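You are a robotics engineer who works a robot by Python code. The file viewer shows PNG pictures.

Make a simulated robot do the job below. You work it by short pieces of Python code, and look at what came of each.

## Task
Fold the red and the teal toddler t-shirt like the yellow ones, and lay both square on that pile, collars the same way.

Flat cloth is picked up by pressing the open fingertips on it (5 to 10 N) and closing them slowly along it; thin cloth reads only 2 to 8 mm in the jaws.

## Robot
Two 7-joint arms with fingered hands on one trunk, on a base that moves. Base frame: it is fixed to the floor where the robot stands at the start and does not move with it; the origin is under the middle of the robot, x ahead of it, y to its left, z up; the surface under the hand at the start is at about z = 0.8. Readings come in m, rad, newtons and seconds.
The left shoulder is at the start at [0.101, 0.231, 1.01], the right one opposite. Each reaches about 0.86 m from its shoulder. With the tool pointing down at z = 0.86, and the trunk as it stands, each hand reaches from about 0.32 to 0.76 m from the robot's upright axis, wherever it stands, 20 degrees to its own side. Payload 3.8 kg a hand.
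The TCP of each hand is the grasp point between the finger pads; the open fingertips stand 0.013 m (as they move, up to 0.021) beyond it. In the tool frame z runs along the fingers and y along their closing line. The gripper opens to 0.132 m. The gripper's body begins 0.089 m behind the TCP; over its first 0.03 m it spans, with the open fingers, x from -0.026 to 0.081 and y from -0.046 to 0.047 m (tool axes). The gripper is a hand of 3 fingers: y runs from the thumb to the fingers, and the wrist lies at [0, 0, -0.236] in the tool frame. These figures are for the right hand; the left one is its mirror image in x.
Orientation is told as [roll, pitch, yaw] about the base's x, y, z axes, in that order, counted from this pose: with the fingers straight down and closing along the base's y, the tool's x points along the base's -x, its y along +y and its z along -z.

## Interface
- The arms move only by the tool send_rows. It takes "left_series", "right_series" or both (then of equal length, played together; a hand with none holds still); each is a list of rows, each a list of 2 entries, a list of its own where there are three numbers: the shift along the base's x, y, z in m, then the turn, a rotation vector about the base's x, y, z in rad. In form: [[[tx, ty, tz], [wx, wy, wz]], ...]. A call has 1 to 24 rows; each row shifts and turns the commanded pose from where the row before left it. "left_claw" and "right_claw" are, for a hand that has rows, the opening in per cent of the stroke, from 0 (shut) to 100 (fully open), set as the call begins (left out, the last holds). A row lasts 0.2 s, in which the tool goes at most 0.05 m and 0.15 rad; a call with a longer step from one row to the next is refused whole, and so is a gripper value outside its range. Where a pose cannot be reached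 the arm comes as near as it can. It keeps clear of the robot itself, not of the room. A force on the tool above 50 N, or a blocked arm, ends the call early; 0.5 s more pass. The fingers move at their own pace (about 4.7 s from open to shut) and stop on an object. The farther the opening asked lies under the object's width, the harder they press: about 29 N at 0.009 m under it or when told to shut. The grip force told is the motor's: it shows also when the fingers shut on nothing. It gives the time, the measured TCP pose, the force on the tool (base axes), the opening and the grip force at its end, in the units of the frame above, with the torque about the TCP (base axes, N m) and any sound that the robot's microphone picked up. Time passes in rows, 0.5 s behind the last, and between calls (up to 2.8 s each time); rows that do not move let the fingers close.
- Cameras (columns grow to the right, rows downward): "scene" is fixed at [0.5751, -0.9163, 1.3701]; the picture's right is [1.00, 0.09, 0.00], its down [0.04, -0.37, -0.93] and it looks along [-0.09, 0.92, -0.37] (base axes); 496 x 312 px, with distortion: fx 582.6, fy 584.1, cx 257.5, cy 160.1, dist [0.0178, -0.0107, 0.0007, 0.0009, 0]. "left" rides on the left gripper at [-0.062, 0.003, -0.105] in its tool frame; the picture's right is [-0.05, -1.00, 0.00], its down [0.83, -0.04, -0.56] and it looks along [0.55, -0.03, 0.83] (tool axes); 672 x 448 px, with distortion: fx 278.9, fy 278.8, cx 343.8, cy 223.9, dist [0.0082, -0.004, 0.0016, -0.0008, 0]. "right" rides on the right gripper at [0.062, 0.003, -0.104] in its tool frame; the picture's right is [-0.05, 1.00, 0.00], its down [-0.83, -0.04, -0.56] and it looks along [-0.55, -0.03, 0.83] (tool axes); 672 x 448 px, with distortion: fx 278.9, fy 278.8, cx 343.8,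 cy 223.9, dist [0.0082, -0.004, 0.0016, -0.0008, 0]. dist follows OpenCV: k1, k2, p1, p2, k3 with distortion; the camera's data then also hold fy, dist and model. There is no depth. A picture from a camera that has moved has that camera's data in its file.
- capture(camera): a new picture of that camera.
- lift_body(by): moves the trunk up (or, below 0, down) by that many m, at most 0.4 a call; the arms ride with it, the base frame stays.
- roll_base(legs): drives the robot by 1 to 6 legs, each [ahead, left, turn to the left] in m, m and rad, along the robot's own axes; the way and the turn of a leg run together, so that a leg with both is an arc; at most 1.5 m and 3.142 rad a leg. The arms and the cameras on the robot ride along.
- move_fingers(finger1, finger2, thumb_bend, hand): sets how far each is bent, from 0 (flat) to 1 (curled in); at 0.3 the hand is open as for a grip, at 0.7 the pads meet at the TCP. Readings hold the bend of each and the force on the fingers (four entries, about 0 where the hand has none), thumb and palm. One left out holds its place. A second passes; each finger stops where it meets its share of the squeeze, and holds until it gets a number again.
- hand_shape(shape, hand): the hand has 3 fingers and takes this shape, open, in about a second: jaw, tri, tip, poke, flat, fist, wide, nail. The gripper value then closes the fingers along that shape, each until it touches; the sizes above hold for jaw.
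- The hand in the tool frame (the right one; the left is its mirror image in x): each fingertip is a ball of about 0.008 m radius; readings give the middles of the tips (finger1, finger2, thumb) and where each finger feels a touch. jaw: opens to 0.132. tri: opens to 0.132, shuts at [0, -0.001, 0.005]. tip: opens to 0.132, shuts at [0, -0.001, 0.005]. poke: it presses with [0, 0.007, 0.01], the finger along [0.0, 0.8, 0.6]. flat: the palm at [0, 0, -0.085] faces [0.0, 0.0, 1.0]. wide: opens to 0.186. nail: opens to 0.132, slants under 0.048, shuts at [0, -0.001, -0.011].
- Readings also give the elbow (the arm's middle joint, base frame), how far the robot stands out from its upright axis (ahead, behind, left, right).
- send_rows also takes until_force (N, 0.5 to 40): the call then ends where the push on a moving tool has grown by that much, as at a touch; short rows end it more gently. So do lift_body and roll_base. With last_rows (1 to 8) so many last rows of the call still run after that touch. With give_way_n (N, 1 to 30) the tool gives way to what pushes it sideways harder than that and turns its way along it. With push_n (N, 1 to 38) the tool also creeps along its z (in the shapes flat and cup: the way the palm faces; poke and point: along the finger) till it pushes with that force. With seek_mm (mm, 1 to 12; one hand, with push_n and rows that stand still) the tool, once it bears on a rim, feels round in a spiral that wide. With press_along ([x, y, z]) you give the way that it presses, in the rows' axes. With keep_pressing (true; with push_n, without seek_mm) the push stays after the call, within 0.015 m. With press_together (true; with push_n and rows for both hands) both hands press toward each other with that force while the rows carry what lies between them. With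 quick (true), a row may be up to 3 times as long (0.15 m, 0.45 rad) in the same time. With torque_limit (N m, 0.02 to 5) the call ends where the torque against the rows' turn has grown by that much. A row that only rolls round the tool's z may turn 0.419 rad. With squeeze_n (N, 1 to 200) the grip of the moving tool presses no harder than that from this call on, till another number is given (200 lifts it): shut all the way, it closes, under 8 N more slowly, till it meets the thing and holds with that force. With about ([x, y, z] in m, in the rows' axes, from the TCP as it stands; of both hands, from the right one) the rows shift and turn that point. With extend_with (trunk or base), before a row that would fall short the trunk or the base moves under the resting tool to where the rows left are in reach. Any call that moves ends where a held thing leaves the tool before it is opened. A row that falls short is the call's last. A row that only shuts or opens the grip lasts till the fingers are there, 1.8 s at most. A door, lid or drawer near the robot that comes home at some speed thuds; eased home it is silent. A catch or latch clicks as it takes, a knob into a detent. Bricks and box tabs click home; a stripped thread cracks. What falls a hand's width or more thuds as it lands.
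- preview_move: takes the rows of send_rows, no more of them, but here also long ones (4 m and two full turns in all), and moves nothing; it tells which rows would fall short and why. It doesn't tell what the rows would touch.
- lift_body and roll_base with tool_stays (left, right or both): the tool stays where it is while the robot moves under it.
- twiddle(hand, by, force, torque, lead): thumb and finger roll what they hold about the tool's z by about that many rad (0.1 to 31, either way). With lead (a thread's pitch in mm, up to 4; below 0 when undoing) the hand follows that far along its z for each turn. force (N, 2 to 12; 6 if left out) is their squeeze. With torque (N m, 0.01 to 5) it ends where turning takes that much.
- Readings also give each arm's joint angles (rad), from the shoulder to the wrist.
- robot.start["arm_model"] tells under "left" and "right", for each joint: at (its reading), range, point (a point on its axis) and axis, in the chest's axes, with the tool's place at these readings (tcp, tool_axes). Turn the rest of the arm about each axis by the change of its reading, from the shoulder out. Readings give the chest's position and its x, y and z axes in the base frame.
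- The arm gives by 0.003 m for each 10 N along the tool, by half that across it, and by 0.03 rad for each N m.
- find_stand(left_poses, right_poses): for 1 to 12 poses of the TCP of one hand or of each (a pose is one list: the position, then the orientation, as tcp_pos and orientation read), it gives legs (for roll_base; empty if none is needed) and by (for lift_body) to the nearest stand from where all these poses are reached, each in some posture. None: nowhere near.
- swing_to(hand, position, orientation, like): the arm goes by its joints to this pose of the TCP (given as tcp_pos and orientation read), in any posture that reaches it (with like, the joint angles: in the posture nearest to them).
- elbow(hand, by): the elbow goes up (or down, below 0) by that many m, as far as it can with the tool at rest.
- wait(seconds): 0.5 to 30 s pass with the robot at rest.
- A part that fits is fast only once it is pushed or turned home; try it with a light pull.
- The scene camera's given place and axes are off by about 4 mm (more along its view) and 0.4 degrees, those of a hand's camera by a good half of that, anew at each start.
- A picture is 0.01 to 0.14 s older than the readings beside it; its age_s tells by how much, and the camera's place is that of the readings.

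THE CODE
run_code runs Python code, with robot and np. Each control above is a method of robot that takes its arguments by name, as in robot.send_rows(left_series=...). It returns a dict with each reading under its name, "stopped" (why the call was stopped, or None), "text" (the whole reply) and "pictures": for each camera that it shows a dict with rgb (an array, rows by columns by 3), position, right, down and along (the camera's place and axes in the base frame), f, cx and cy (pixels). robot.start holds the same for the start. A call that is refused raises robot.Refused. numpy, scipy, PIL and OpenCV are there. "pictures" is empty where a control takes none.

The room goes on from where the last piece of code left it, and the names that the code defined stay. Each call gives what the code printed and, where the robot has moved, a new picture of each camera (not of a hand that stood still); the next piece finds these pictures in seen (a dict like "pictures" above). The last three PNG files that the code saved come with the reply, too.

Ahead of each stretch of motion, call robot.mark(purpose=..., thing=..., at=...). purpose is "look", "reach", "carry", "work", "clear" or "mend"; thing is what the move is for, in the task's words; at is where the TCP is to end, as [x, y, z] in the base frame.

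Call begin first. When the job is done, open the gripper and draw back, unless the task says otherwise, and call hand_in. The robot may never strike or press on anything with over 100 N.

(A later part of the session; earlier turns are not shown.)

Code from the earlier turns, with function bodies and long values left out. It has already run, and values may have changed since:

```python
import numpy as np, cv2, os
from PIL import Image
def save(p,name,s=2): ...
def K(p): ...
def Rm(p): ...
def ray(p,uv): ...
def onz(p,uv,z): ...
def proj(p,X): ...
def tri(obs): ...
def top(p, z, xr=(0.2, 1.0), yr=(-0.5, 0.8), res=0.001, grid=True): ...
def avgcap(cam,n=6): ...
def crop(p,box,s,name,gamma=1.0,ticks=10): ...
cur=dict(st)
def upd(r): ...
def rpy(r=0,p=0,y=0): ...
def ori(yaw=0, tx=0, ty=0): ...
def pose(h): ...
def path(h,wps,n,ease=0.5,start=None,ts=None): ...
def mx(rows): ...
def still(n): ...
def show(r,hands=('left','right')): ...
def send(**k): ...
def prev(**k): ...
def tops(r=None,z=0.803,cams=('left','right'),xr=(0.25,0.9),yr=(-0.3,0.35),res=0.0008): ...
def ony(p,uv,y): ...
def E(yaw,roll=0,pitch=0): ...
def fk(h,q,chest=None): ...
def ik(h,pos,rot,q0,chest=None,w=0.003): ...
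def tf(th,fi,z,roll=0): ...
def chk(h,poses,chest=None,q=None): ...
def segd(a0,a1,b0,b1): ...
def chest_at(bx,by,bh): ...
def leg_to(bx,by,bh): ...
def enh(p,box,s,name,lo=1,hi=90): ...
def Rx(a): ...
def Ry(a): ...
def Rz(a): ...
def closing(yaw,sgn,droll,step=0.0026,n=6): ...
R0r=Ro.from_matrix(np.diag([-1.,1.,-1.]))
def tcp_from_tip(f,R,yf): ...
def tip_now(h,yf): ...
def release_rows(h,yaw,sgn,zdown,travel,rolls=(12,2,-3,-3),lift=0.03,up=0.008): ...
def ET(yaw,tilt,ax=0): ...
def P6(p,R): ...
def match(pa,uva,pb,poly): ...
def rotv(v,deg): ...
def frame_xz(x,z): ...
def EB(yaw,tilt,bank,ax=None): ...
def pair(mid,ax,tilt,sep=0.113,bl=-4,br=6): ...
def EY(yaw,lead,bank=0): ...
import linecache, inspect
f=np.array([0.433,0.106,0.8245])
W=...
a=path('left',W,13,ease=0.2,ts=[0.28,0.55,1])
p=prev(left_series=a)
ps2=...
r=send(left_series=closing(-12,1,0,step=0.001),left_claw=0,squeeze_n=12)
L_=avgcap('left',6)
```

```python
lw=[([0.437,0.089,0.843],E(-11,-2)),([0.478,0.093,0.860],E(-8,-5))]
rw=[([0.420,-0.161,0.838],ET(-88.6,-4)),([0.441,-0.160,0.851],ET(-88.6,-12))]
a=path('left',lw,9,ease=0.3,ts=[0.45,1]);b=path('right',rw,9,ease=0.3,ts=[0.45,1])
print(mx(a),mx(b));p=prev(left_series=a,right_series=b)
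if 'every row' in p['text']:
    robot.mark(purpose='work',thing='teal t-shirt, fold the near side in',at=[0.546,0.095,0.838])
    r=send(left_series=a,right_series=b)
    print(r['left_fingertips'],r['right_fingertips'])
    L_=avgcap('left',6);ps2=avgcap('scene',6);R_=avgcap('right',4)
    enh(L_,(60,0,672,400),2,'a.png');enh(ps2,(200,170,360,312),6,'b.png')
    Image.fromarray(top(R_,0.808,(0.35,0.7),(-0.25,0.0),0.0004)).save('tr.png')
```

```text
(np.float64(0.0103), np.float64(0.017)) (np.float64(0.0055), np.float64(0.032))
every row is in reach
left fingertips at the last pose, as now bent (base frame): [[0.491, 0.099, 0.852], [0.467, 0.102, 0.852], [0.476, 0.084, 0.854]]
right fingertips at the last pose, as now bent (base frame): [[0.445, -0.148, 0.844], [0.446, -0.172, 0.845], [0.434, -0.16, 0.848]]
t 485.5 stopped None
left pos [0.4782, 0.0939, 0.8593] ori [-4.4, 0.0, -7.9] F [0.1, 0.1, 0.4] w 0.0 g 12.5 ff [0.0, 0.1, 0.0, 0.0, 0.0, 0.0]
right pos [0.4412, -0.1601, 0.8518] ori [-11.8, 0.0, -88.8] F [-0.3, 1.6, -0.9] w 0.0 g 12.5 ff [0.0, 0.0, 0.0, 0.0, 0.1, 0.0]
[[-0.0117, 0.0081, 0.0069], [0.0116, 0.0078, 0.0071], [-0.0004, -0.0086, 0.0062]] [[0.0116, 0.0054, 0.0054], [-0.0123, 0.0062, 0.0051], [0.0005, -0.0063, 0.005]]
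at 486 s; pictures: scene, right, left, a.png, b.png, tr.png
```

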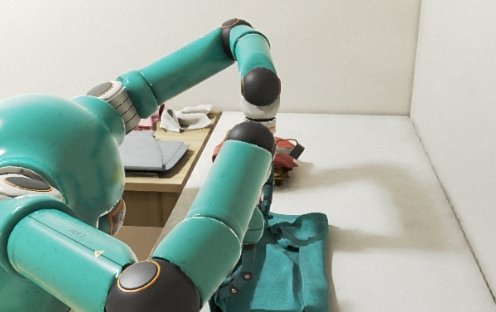

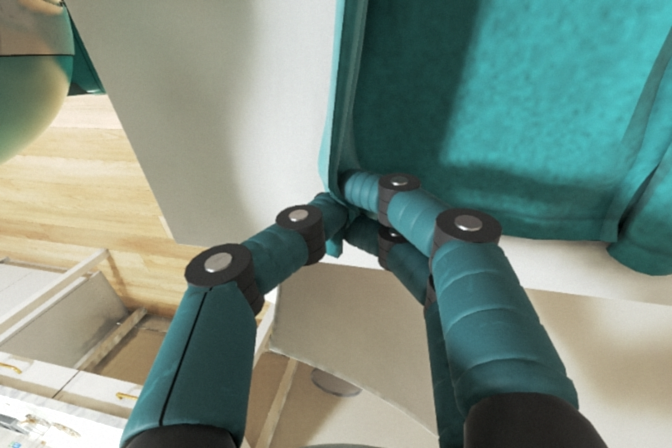

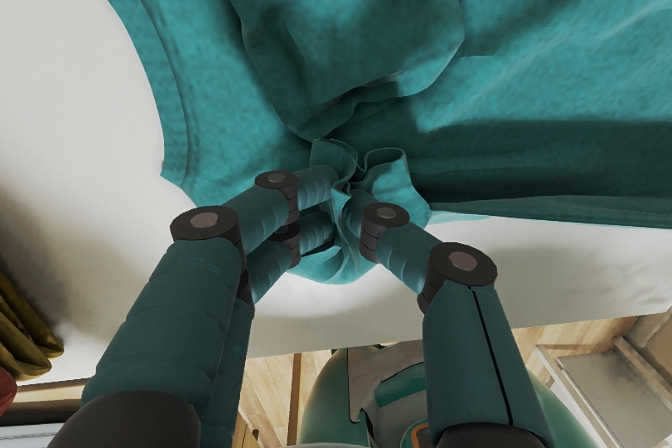

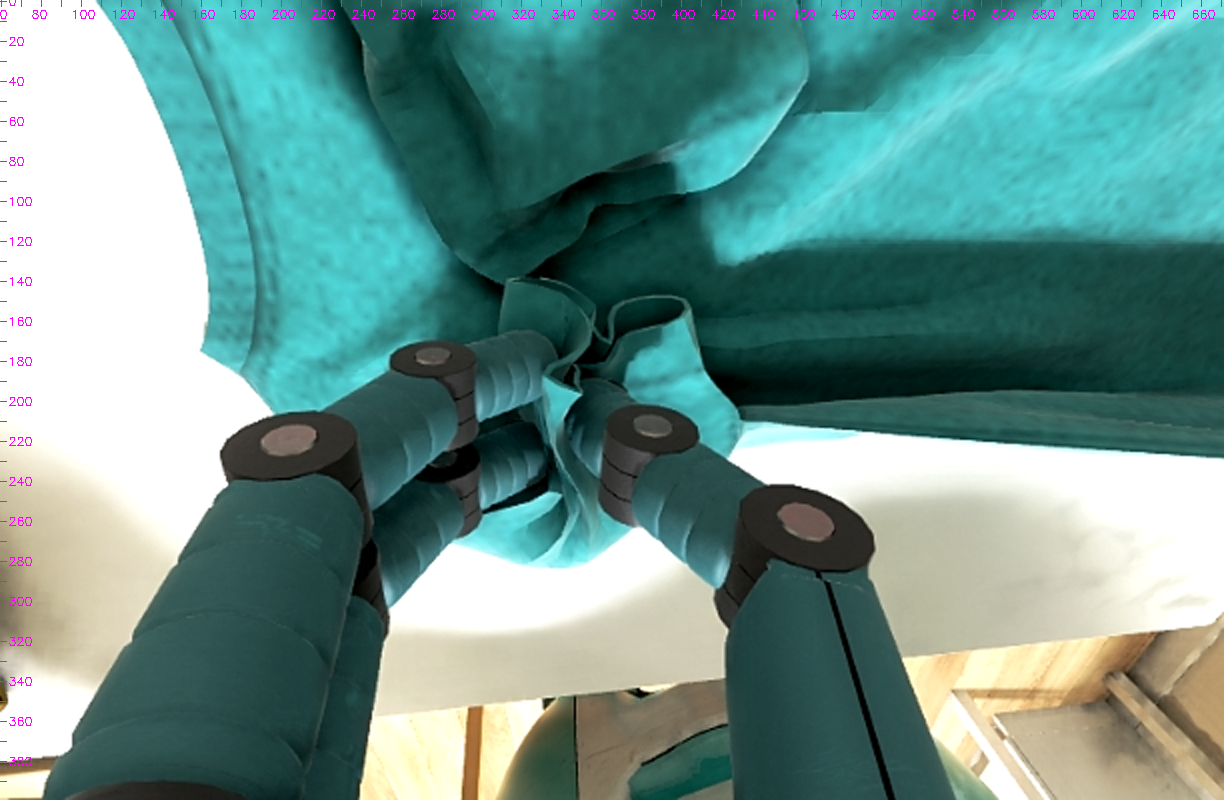

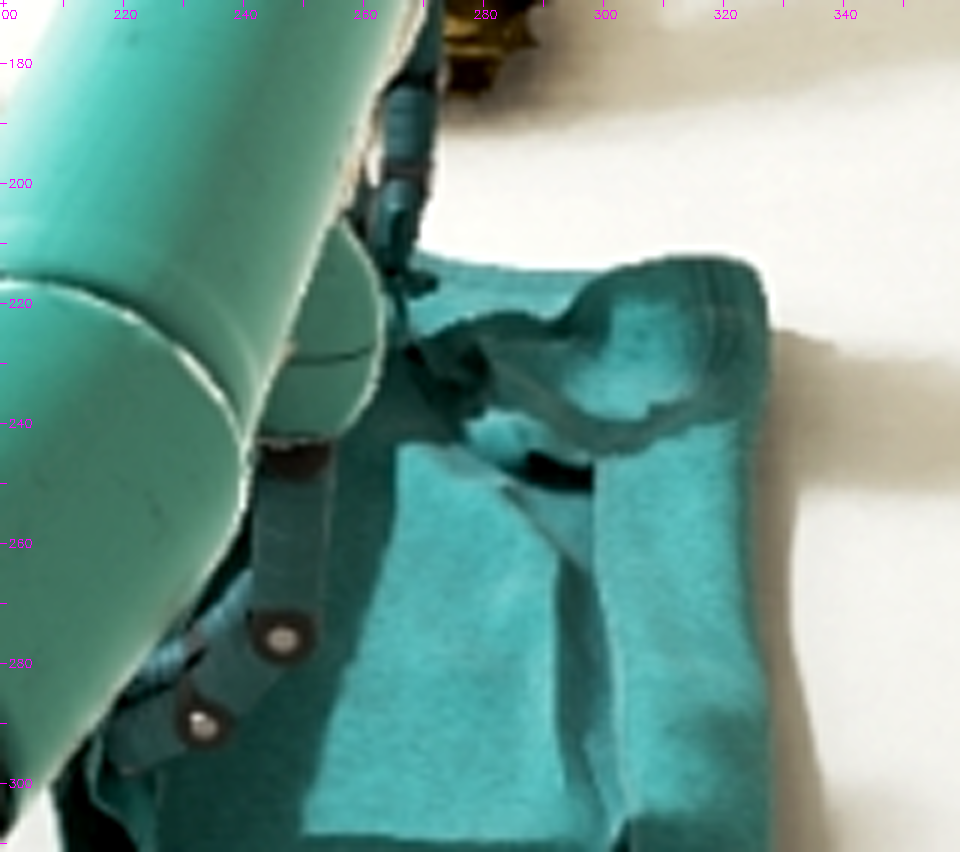

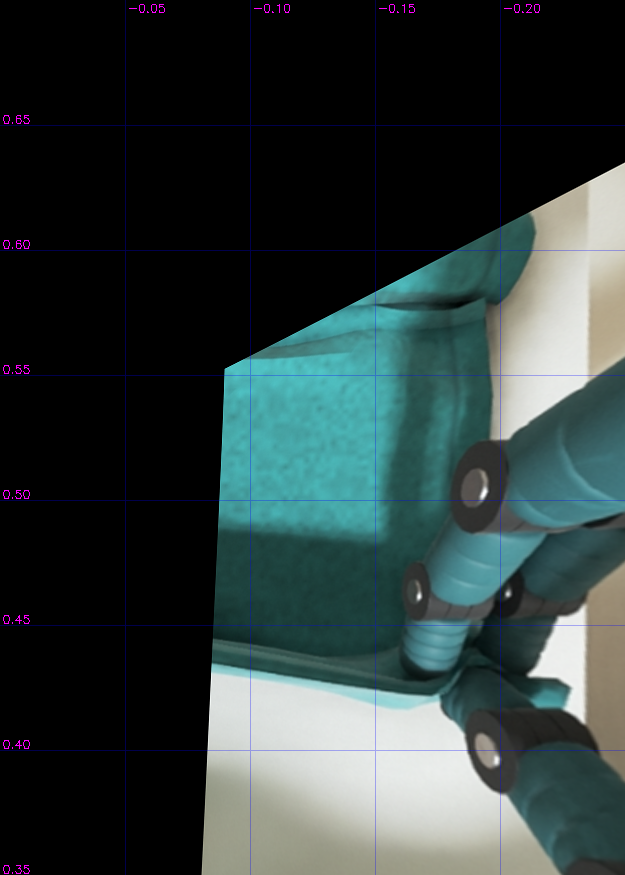

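```python
lw=[([0.52,0.096,0.855],E(-5,-5)),([0.548,0.098,0.838],E(-3,-5))]
rw=[([0.463,-0.159,0.847],ET(-88.6,-20)),([0.479,-0.158,0.831],ET(-88.6,-28))]
chk('left',lw);chk('right',rw)
a=path('left',lw,9,ease=0.3,ts=[0.5,1]);b=path('right',rw,9,ease=0.3,ts=[0.5,1])
print(mx(a),mx(b));p=prev(left_series=a,right_series=b)
if 'every row' in p['text']:
    r=send(left_series=a,right_series=b)
    print(r['left_fingertips'],r['right_fingertips'],r['right_elbow'])
    L_=avgcap('left',6);ps2=avgcap('scene',6);R_=avgcap('right',4)
    enh(L_,(60,0,672,448),1.8,'a.png')
    Image.fromarray(top(L_,0.812,(0.35,0.7),(-0.1,0.25),0.0004)).save('tl.png')
    Image.fromarray(top(R_,0.81,(0.35,0.7),(-0.25,0.0),0.0004)).save('tr.png')
```

```text
left [0.52  0.096 0.855] q [ 2.44  1.09 -1.57  1.95 -1.2   1.36 -0.38] err 0.0000 sw 0.398 elbow [0.41 0.39 1.12]
left [0.548 0.098 0.838] q [ 2.4   1.06 -1.6   1.86 -1.23  1.35 -0.41] err 0.0000 sw 0.420 elbow [0.42 0.39 1.11]
right [ 0.463 -0.159  0.847] q [ 1.84  1.22 -0.92  2.01  2.04 -1.87  1.34] err 0.0000 sw 0.383 elbow [ 0.43 -0.43  1.  ]
right [ 0.479 -0.158  0.831] q [ 1.82  1.15 -0.96  1.84  2.06 -1.93  1.25] err 0.0000 sw 0.424 elbow [ 0.44 -0.41  0.99]
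(np.float64(0.01), np.float64(0.013)) (np.float64(0.0055), np.float64(0.037))
every row is in reach
left fingertips at the last pose, as now bent (base frame): [[0.56, 0.104, 0.83], [0.536, 0.105, 0.83], [0.547, 0.088, 0.833]]
right fingertips at the last pose, as now bent (base frame): [[0.481, -0.145, 0.823], [0.482, -0.169, 0.823], [0.471, -0.158, 0.829]]
t 487.6 stopped None
left pos [0.5472, 0.0971, 0.8379] ori [-5.3, -0.1, -3.0] F [-0.1, -0.3, 0.4] w 0.0 g 12.3 ff [0.0, 0.0, 0.0, 0.1, 0.0, 0.1]
right pos [0.4791, -0.1573, 0.8299] ori [-27.7, 0.6, -89.0] F [-0.8, 3.1, -1.6] w 0.0 g 12.1 ff [0.0, 0.0, 0.1, 0.0, 0.1, 0.0]
[[-0.0117, 0.0081, 0.0069], [0.0116, 0.0078, 0.0071], [-0.0004, -0.0086, 0.0062]] [[0.0116, 0.0054, 0.0054], [-0.0123, 0.0062, 0.0051], [0.0005, -0.0063, 0.005]] [0.441, -0.416, 1.0111]
at 488 s; pictures: scene, right, left, a.png, tl.png, tr.png
```

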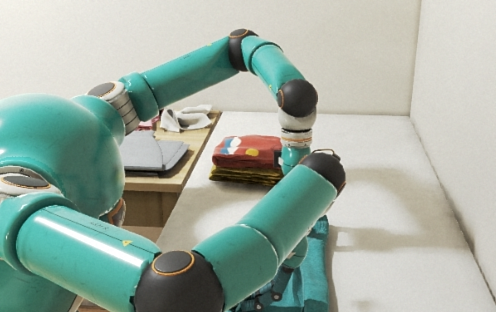

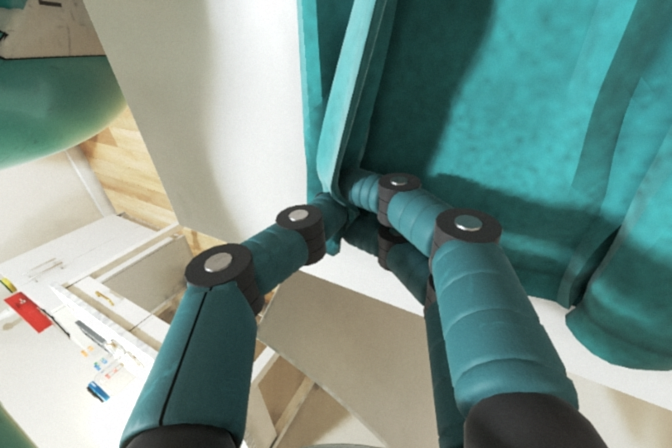

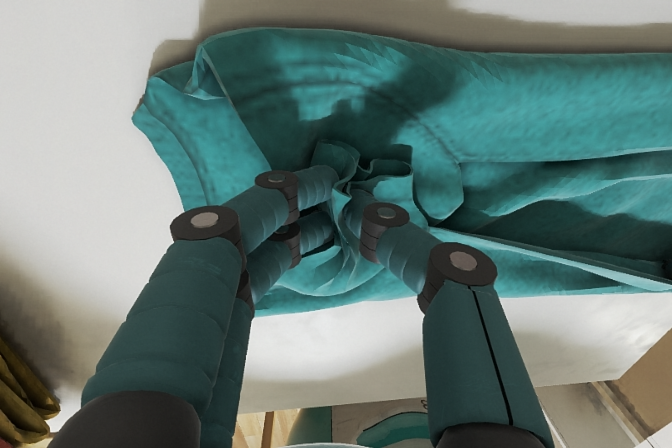

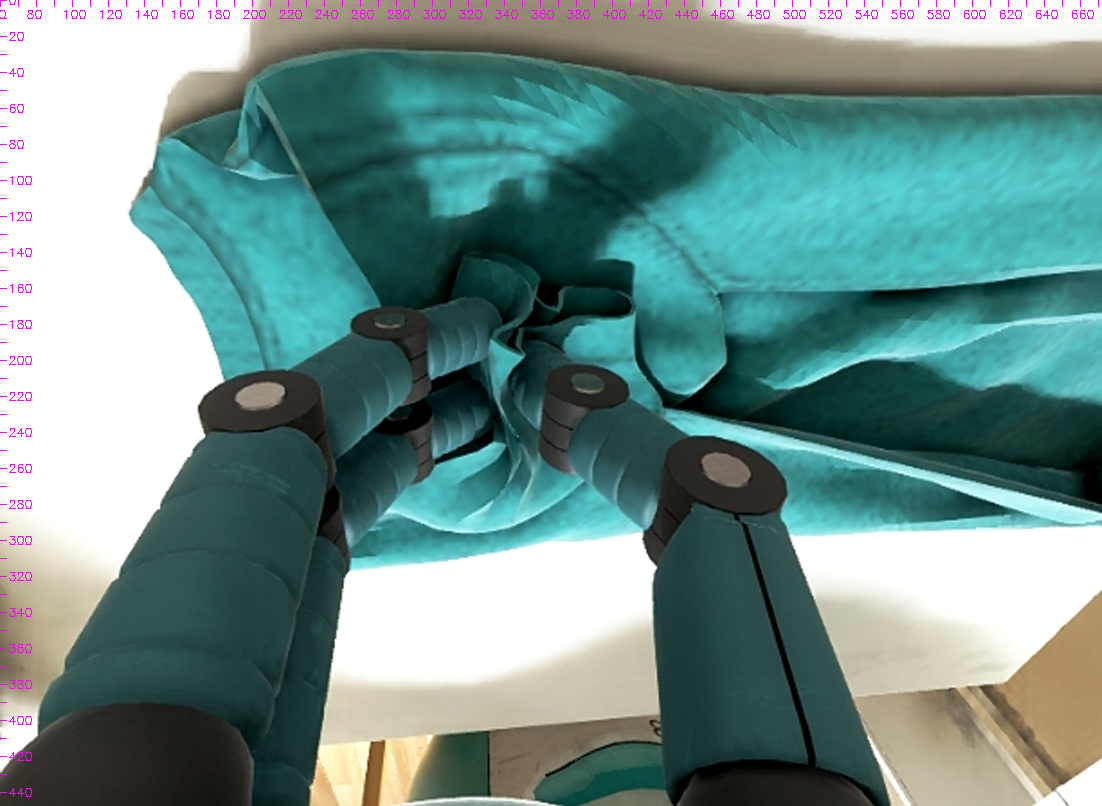

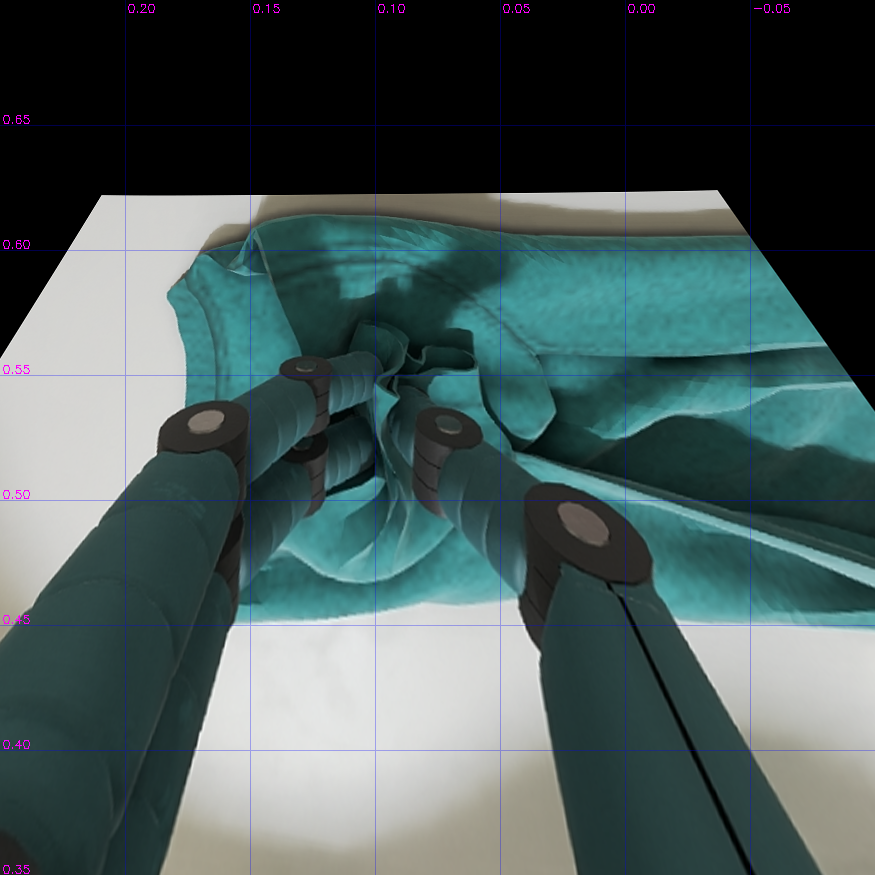

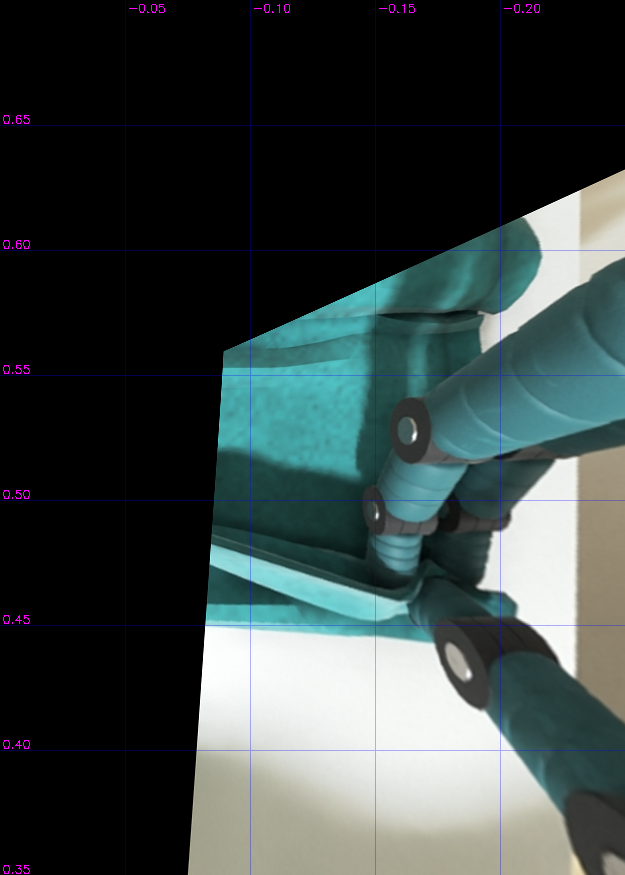

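```python
a=path('left',[([0.547,0.098,0.829],E(-3,-1))],3,ease=0.2);b=path('right',[([0.490,-0.158,0.828],E(-88.6,-28))],3,ease=0.2)
r=send(left_series=a,right_series=b)
WR=release_rows('right',-88.6,-1,0.8185,0.018,rolls=(14,4,-1,-1),lift=0.05,up=0.005)
WL=[([0.547,0.098,0.827],E(-3,0)),([0.547,0.098,0.827],E(-3,0)),([0.546,0.098,0.84],E(-3,0)),([0.542,0.098,0.885],E(-3,0))]
chk('right',WR)
ts=[0.36,0.58,0.78,1]
L=path('left',WL,17,ease=0,ts=ts); Rr=path('right',WR,17,ease=0,ts=ts)
p=prev(left_series=L,right_series=Rr)
if 'every row' in p['text']:
    robot.mark(purpose='clear',thing='teal t-shirt, near side',at=np.round(WR[-1][0],3).tolist())
    r=send(left_series=L,right_series=Rr,left_claw=42,right_claw=25,squeeze_n=200)
    L_=avgcap('left',6);R_=avgcap('right',4)
    enh(L_,(60,0,672,448),1.8,'a.png')
    Image.fromarray(top(L_,0.812,(0.35,0.7),(-0.2,0.25),0.0004)).save('tl.png')
    Image.fromarray(top(R_,0.81,(0.35,0.7),(-0.25,0.0),0.0004)).save('tr.png')
```

```text
t 488.6 stopped None
left pos [0.5474, 0.0984, 0.8294] ori [-1.2, 0.1, -3.0] F [0.1, -0.4, 0.6] w 0.0 g 12.3 ff [0.1, 0.0, 0.1, 0.0, 0.0, 0.0]
right pos [0.4902, -0.1577, 0.8283] ori [-28.2, 0.1, -88.4] F [-0.8, 3.2, -1.5] w 0.0 g 12.1 ff [0.1, 0.1, 0.0, 0.0, 0.0, 0.1]
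right [ 0.508 -0.157  0.831] q [ 2.    1.25 -1.16  1.93  1.94 -1.74  1.21] err 0.0000 sw 0.402 elbow [ 0.43 -0.42  1.03]
right [ 0.517 -0.157  0.836] q [ 2.01  1.29 -1.14  2.05  1.82 -1.68  1.27] err 0.0000 sw 0.372 elbow [ 0.42 -0.43  1.04]
right [ 0.524 -0.157  0.824] q [ 1.99  1.31 -1.15  2.11  1.73 -1.62  1.3 ] err 0.0000 sw 0.357 elbow [ 0.42 -0.44  1.04]
right [ 0.526 -0.157  0.874] q [ 2.08  1.31 -1.1   2.06  1.83 -1.71  1.29] err 0.0000 sw 0.371 elbow [ 0.42 -0.43  1.06]
every row is in reach
left fingertips at the last pose, as now bent (base frame): [[0.554, 0.105, 0.878], [0.53, 0.106, 0.878], [0.542, 0.089, 0.879]]
right fingertips at the last pose, as now bent (base frame): [[0.531, -0.145, 0.868], [0.532, -0.169, 0.869], [0.519, -0.157, 0.869]]
t 492.5 stopped None
left pos [0.5418, 0.0978, 0.8848] ori [0.2, 0.0, -2.9] F [0.6, 0.8, 0.2] w 0.0554 g 0.1 ff [0.0, 0.1, 0.0, 0.0, 0.0, 0.1]
right pos [0.5249, -0.1576, 0.8742] ori [0.8, 0.1, -88.4] F [0.3, -0.2, -0.4] w 0.0335 g 0.0 ff [0.0, 0.1, 0.0, 0.0, 0.0, 0.0]
at 492 s; pictures: scene, right, left, a.png, tl.png, tr.png
```

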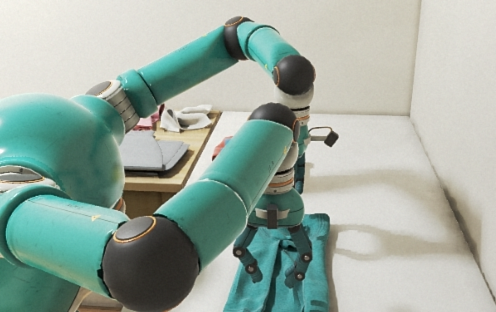

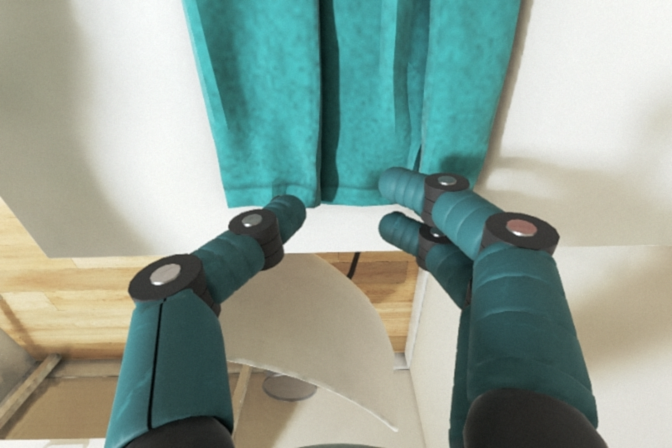

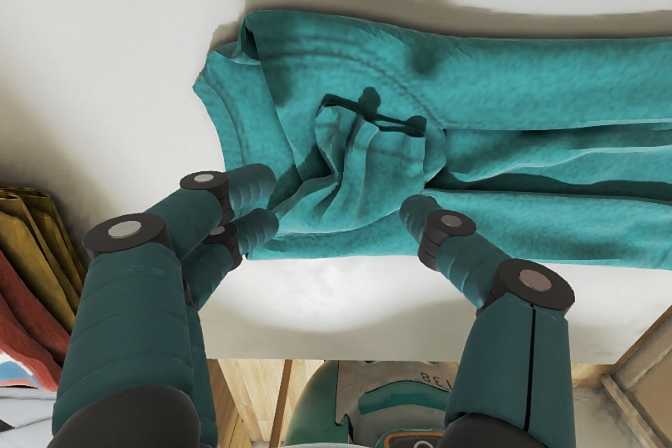

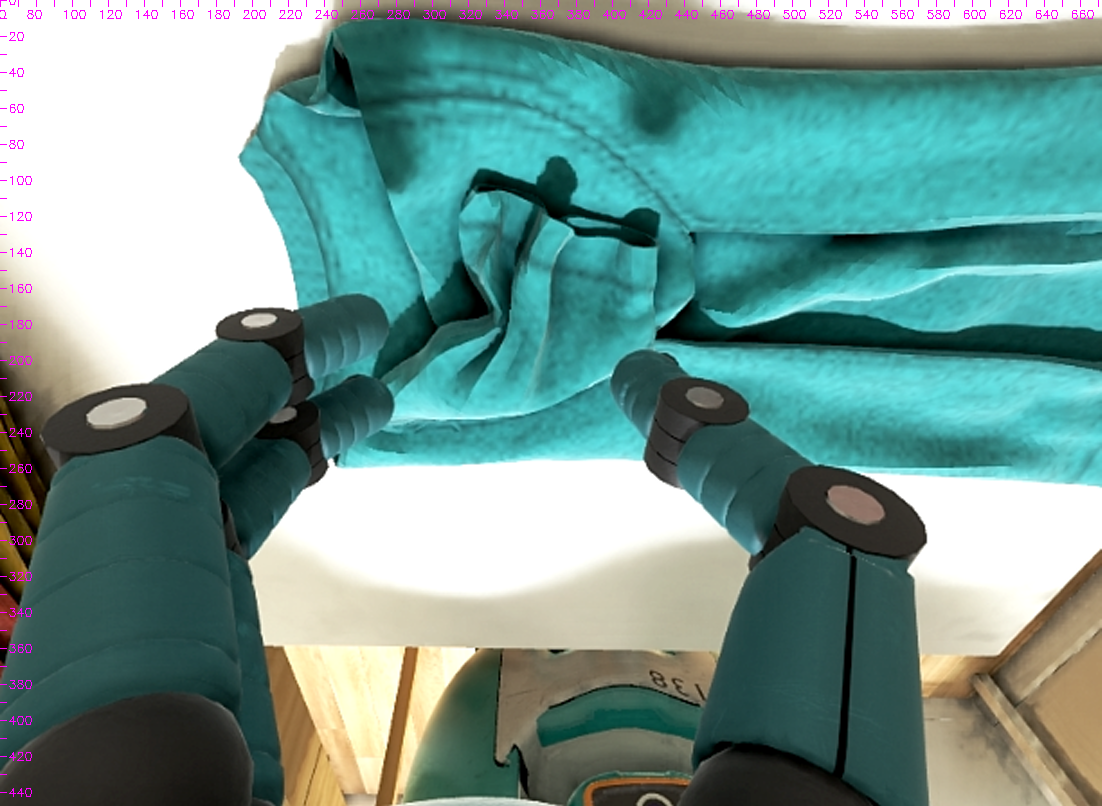

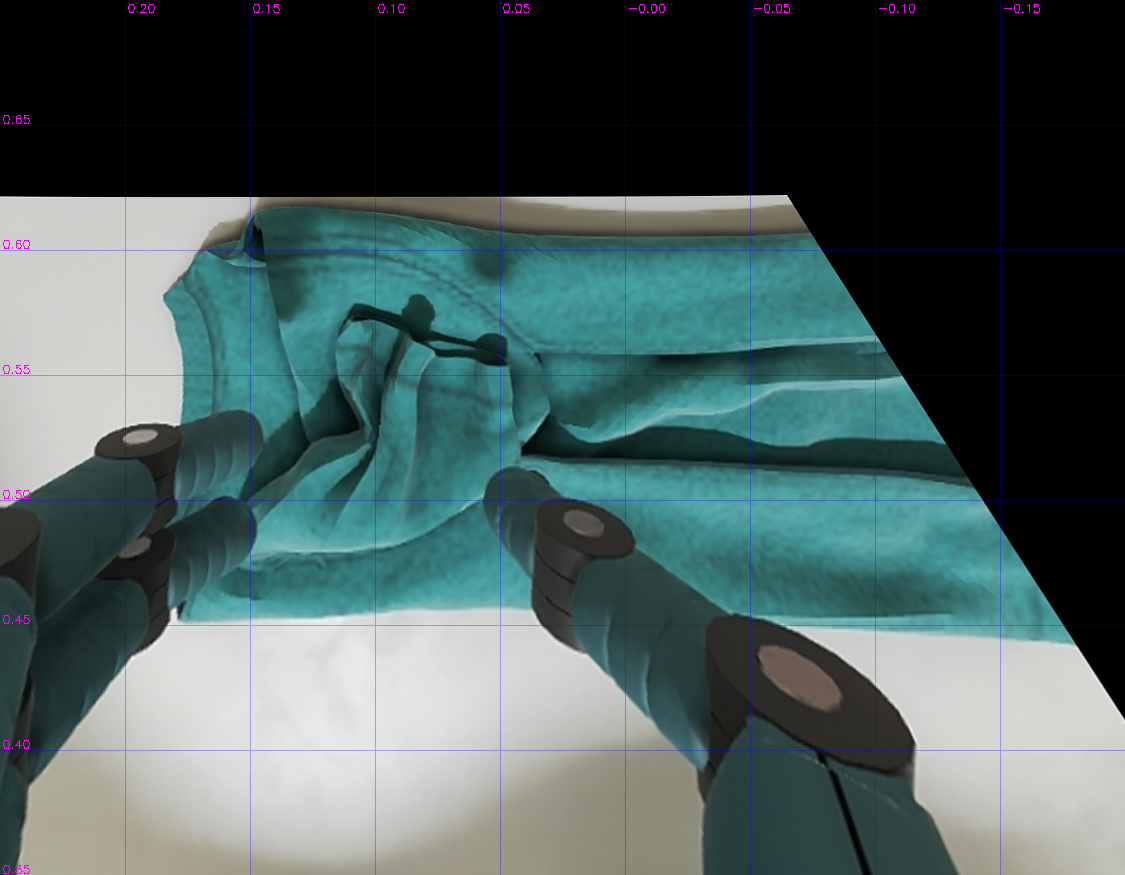

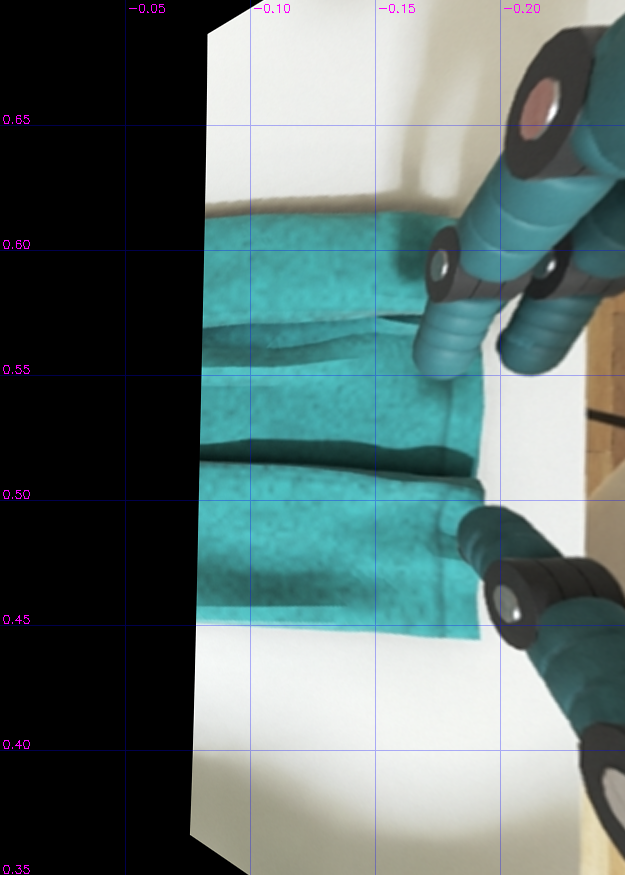

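```python
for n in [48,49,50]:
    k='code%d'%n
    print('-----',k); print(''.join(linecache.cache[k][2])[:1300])
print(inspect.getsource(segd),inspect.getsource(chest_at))
lw=[([0.575,0.0,0.89],E(-3,0)),([0.594,-0.15,0.875],E(-2,-2)),([0.594,-0.184,0.852],E(-2,0)),([0.594,-0.182,0.82],E(-2,1.2))]
rw=[([0.49,-0.175,0.885],E(-60,0)),([0.476,-0.18,0.872],E(-20,0)),([0.476,-0.182,0.854],E(-2,0)),([0.476,-0.182,0.823],E(-2,1.2))]
A=chk('left',lw);B=chk('right',rw)
print(cur['left_joint angles'],cur['right_joint angles'])
```

```text
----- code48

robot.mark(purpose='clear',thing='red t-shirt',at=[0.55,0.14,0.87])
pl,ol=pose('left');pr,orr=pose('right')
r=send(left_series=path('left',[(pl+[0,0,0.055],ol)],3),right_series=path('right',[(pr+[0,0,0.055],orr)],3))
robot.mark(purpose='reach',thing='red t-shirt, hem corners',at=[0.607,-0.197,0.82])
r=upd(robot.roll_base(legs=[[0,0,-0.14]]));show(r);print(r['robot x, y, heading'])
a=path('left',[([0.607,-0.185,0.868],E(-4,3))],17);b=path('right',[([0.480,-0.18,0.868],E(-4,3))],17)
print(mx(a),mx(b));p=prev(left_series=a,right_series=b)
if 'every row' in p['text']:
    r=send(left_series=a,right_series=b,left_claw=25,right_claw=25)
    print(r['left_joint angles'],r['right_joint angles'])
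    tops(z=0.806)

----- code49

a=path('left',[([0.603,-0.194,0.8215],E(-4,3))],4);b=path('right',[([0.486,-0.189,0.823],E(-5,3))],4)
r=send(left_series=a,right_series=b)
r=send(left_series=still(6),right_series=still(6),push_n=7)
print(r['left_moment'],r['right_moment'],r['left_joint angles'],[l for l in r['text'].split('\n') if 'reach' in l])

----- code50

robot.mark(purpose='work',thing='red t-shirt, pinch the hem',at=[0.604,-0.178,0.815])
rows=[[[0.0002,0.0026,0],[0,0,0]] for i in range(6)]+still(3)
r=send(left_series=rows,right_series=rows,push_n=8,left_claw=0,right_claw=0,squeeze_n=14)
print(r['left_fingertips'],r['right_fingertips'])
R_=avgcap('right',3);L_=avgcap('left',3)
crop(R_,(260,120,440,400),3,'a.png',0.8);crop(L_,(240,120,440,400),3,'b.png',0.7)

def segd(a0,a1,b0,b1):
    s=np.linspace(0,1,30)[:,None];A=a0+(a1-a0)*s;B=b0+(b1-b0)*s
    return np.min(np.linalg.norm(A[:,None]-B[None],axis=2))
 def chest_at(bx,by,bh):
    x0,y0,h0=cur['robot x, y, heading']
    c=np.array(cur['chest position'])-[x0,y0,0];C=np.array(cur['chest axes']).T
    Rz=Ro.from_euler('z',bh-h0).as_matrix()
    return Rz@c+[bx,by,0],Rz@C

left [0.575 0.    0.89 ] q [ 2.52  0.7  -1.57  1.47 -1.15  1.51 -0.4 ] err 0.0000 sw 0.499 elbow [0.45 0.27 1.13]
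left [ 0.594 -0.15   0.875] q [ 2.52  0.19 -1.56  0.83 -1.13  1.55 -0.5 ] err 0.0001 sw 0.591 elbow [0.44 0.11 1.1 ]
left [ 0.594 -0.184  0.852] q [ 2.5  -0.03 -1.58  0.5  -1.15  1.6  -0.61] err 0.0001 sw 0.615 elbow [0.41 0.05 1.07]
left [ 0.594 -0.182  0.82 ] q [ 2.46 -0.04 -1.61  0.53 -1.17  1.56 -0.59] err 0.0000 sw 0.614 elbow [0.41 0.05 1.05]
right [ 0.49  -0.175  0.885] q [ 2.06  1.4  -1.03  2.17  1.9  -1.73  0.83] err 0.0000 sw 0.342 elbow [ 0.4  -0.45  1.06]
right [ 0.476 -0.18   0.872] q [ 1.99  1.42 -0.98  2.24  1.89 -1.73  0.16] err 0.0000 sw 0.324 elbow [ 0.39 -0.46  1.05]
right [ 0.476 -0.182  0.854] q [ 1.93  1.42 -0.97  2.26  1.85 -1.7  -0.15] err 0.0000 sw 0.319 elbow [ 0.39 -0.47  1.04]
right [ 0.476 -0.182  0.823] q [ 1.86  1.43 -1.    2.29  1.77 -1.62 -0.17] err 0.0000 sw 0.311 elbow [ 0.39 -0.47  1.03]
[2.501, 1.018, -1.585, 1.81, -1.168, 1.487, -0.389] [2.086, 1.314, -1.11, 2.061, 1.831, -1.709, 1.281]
at 492 s; pictures: none, as the robot has not moved
```

```python
ch=chest_at(0.0573,-0.0038,-0.11)
lw=[([0.594,-0.184,0.852],E(-2,0)),([0.594,-0.182,0.82],E(-2,1.2))]
rw=[([0.476,-0.182,0.854],E(-2,0)),([0.476,-0.182,0.823],E(-2,1.2))]
A=chk('left',lw,ch);B=chk('right',rw,ch)
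print([round(min(segd(a[i],a[j],b[k],b[l]) for i,j in((3,5),(5,6)) for k,l in((3,5),(5,6))),3) for a,b in zip(A,B)])
robot.mark(purpose='reach',thing='teal t-shirt, hem corners',at=[0.594,-0.184,0.852])
r=upd(robot.roll_base(legs=[[0,0,-0.16]]));show(r);print(r['robot x, y, heading'],r['right_elbow'])
lw=[([0.588,-0.10,0.885],E(-4,-1)),([0.594,-0.182,0.856],E(-2,0))]
rw=[([0.476,-0.215,0.88],E(-45,0)),([0.474,-0.186,0.858],E(-2,0))]
a=path('left',lw,16,ts=[0.55,1]);b=path('right',rw,16,ts=[0.55,1],ease=0.25)
print(mx(a),mx(b));p=prev(left_series=a,right_series=b)
if 'every row' in p['text'] and mx(b)[1]<0.15:
    r=send(left_series=a,right_series=b,left_claw=25,right_claw=25)
    print(r['left_joint angles'],r['right_joint angles'])
    tops(z=0.806,xr=(0.38,0.68),yr=(-0.28,0.05),res=0.0004)
```

```text
left [ 0.594 -0.184  0.852] q [ 2.47  0.32 -1.6   0.96 -1.16  1.52 -0.36] err 0.0001 sw 0.577 elbow [0.47 0.09 1.09]
left [ 0.594 -0.182  0.82 ] q [ 2.43  0.3  -1.63  0.98 -1.19  1.48 -0.35] err 0.0000 sw 0.575 elbow [0.48 0.09 1.08]
right [ 0.476 -0.182  0.854] q [ 2.01  1.17 -1.03  2.12  1.79 -1.74 -0.2 ] err 0.0001 sw 0.356 elbow [ 0.38 -0.46  1.03]
right [ 0.476 -0.182  0.823] q [ 1.94  1.18 -1.06  2.15  1.72 -1.68 -0.21] err 0.0000 sw 0.349 elbow [ 0.38 -0.47  1.02]
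[np.float64(0.107), np.float64(0.108)]
t 493.8 stopped None
left pos [0.5515, 0.0199, 0.8848] ori [0.2, 0.0, -12.1] F [0.5, 0.5, 0.7] w 0.0554 g 0.1 ff [0.0, 0.0, 0.1, 0.0, 0.0, 0.0]
right pos [0.4944, -0.2293, 0.8738] ori [0.8, 0.1, -97.5] F [0.0, -0.2, -0.4] w 0.0335 g 0.0 ff [0.0, 0.1, 0.0, 0.1, 0.0, 0.0]
[0.0557, 0.0011, -0.108] [0.346, -0.4861, 1.0601]
(np.float64(0.017), np.float64(0.021)) (np.float64(0.0059), np.float64(0.119))
every row is in reach
left fingertips at the last pose, as now bent (base frame): [[0.607, -0.148, 0.851], [0.583, -0.146, 0.851], [0.593, -0.219, 0.852]]
right fingertips at the last pose, as now bent (base frame): [[0.463, -0.162, 0.853], [0.487, -0.162, 0.853], [0.473, -0.212, 0.854]]
t 497.5 stopped None
left pos [0.5939, -0.1827, 0.8557] ori [0.2, 0.1, -2.1] F [0.2, 0.6, 0.4] w 0.0342 g 0.1 ff [0.0, 0.0, 0.1, 0.0, 0.0, 0.0]
right pos [0.4737, -0.1859, 0.8582] ori [0.2, 0.1, -1.9] F [0.4, -0.2, -0.6] w 0.0335 g 0.1 ff [0.0, 0.0, 0.0, 0.0, 0.0, 0.0]
[2.485, 0.319, -1.613, 0.956, -1.145, 1.522, -0.372] [2.007, 1.178, -1.011, 2.121, 1.799, -1.752, -0.211]
at 497 s; pictures: scene, right, left, top_left.png, top_right.png
```

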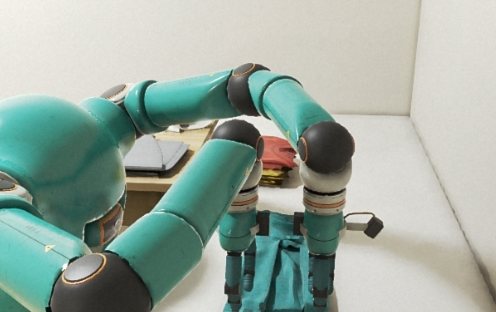

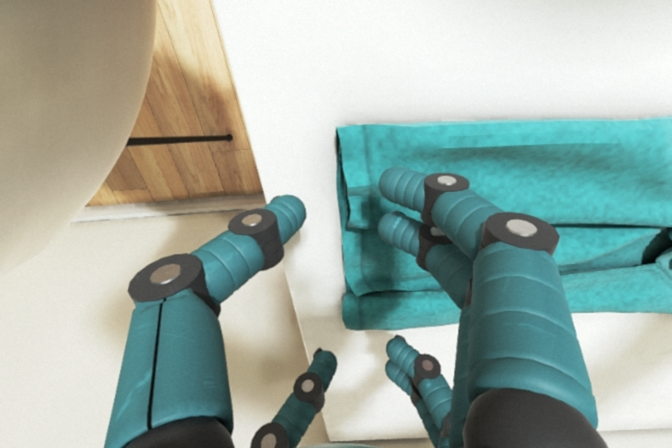

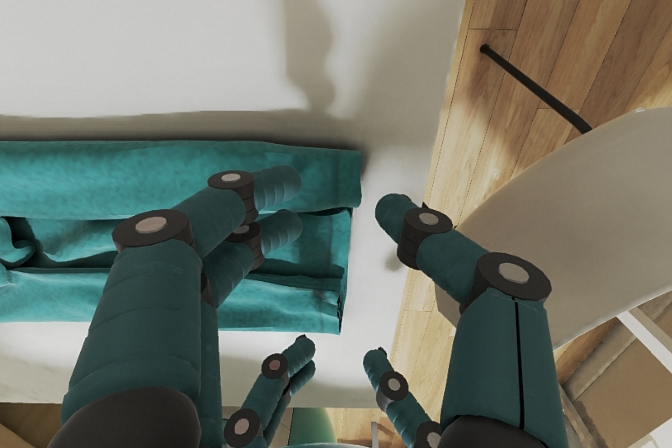

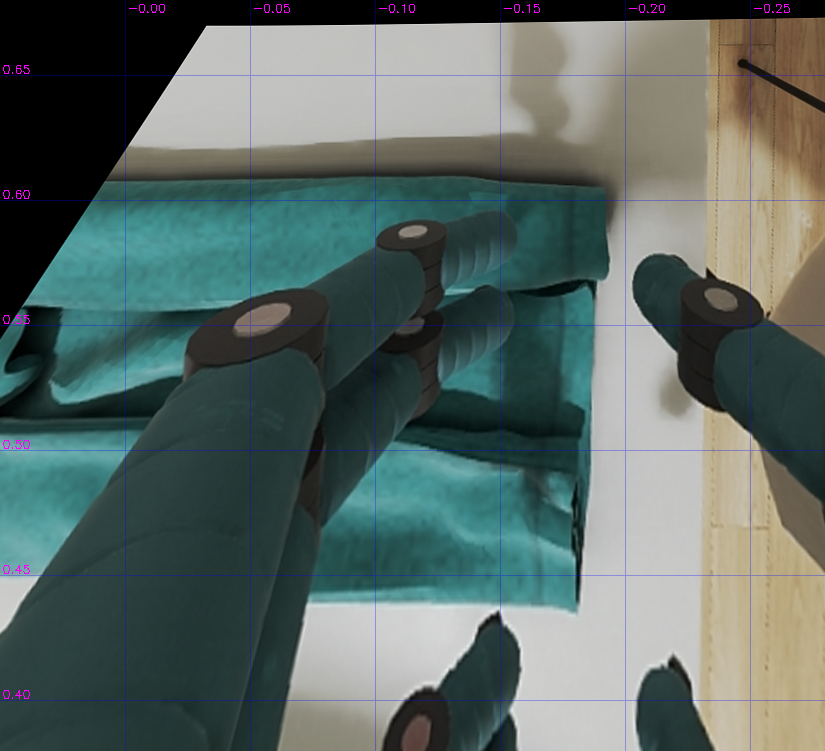

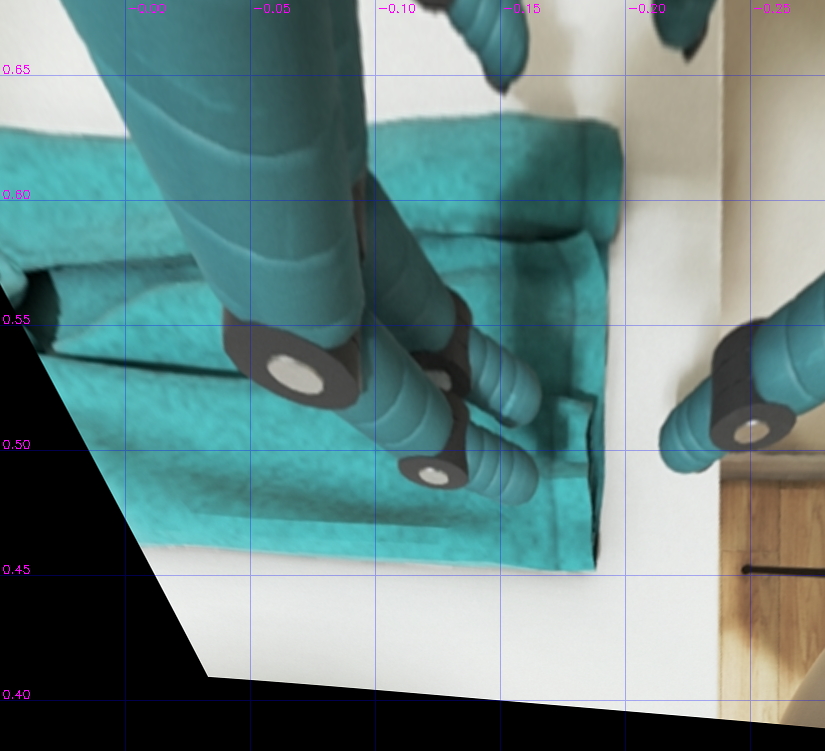

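```python
a=path('left',[([0.588,-0.182,0.8205],E(-2,1.2))],4);b=path('right',[([0.473,-0.180,0.823],E(-2,1.2))],4)
r=send(left_series=a,right_series=b)
r=send(left_series=still(6),right_series=still(6),push_n=7)
print(r['left_moment'],r['right_moment'])
robot.mark(purpose='work',thing='teal t-shirt, pinch the hem',at=[0.588,-0.166,0.815])
r=send(left_series=closing(-2,1,1.5),right_series=closing(-2,1,1.5),push_n=7,left_claw=0,right_claw=0,squeeze_n=13)
print(r['left_fingertips'],r['right_fingertips'])
R_=avgcap('right',3);L_=avgcap('left',3)
enh(R_,(260,110,440,390),3,'a.png');enh(L_,(240,110,420,390),3,'b.png')
```

```text
t 498.7 stopped None
left pos [0.5881, -0.181, 0.8206] ori [0.7, 0.1, -1.6] F [0.4, 0.2, 0.7] w 0.0342 g 0.1 ff [0.1, 0.1, 0.0, 0.0, 0.0, 0.0]
right pos [0.4733, -0.1798, 0.8231] ori [0.9, -0.1, -1.9] F [-0.1, 0.0, -0.4] w 0.0335 g 0.2 ff [0.0, 0.0, 0.0, 0.0, 0.0, 0.0]
t 500.4 stopped None
left pos [0.5873, -0.1806, 0.8156] ori [1.0, -0.1, -1.6] F [0.6, 0.8, 6.4] w 0.0338 g 0.0 ff [0.1, 0.0, 0.0, 0.1, 0.1, 0.0]
right pos [0.4732, -0.179, 0.8174] ori [1.3, -0.4, -1.9] F [-0.5, -0.5, 8.2] w 0.0335 g 0.1 ff [0.0, 0.0, 0.1, 0.0, 0.0, 0.1]
[0.02, 0.06, 0.01] [0.22, -0.01, 0.01]
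t 502.8 stopped None
left pos [0.5882, -0.1651, 0.8159] ori [2.6, -0.2, -1.5] F [0.4, 1.3, 6.1] w 0.0 g 12.8 ff [0.0, 0.0, 0.0, 0.0, 0.0, 0.0]
right pos [0.4741, -0.1636, 0.8181] ori [2.5, -0.5, -1.9] F [-0.1, 1.0, 6.8] w 0.0 g 12.6 ff [0.0, 0.1, 0.0, 0.0, 0.0, 0.0]
[[-0.0117, 0.0058, 0.0051], [0.012, 0.0044, 0.0043], [-0.0003, -0.0094, 0.0048]] [[0.0118, 0.0074, 0.0048], [-0.0117, 0.0074, 0.0054], [0.0, -0.0108, 0.0056]]
at 503 s; pictures: scene, right, left, a.png, b.png
```

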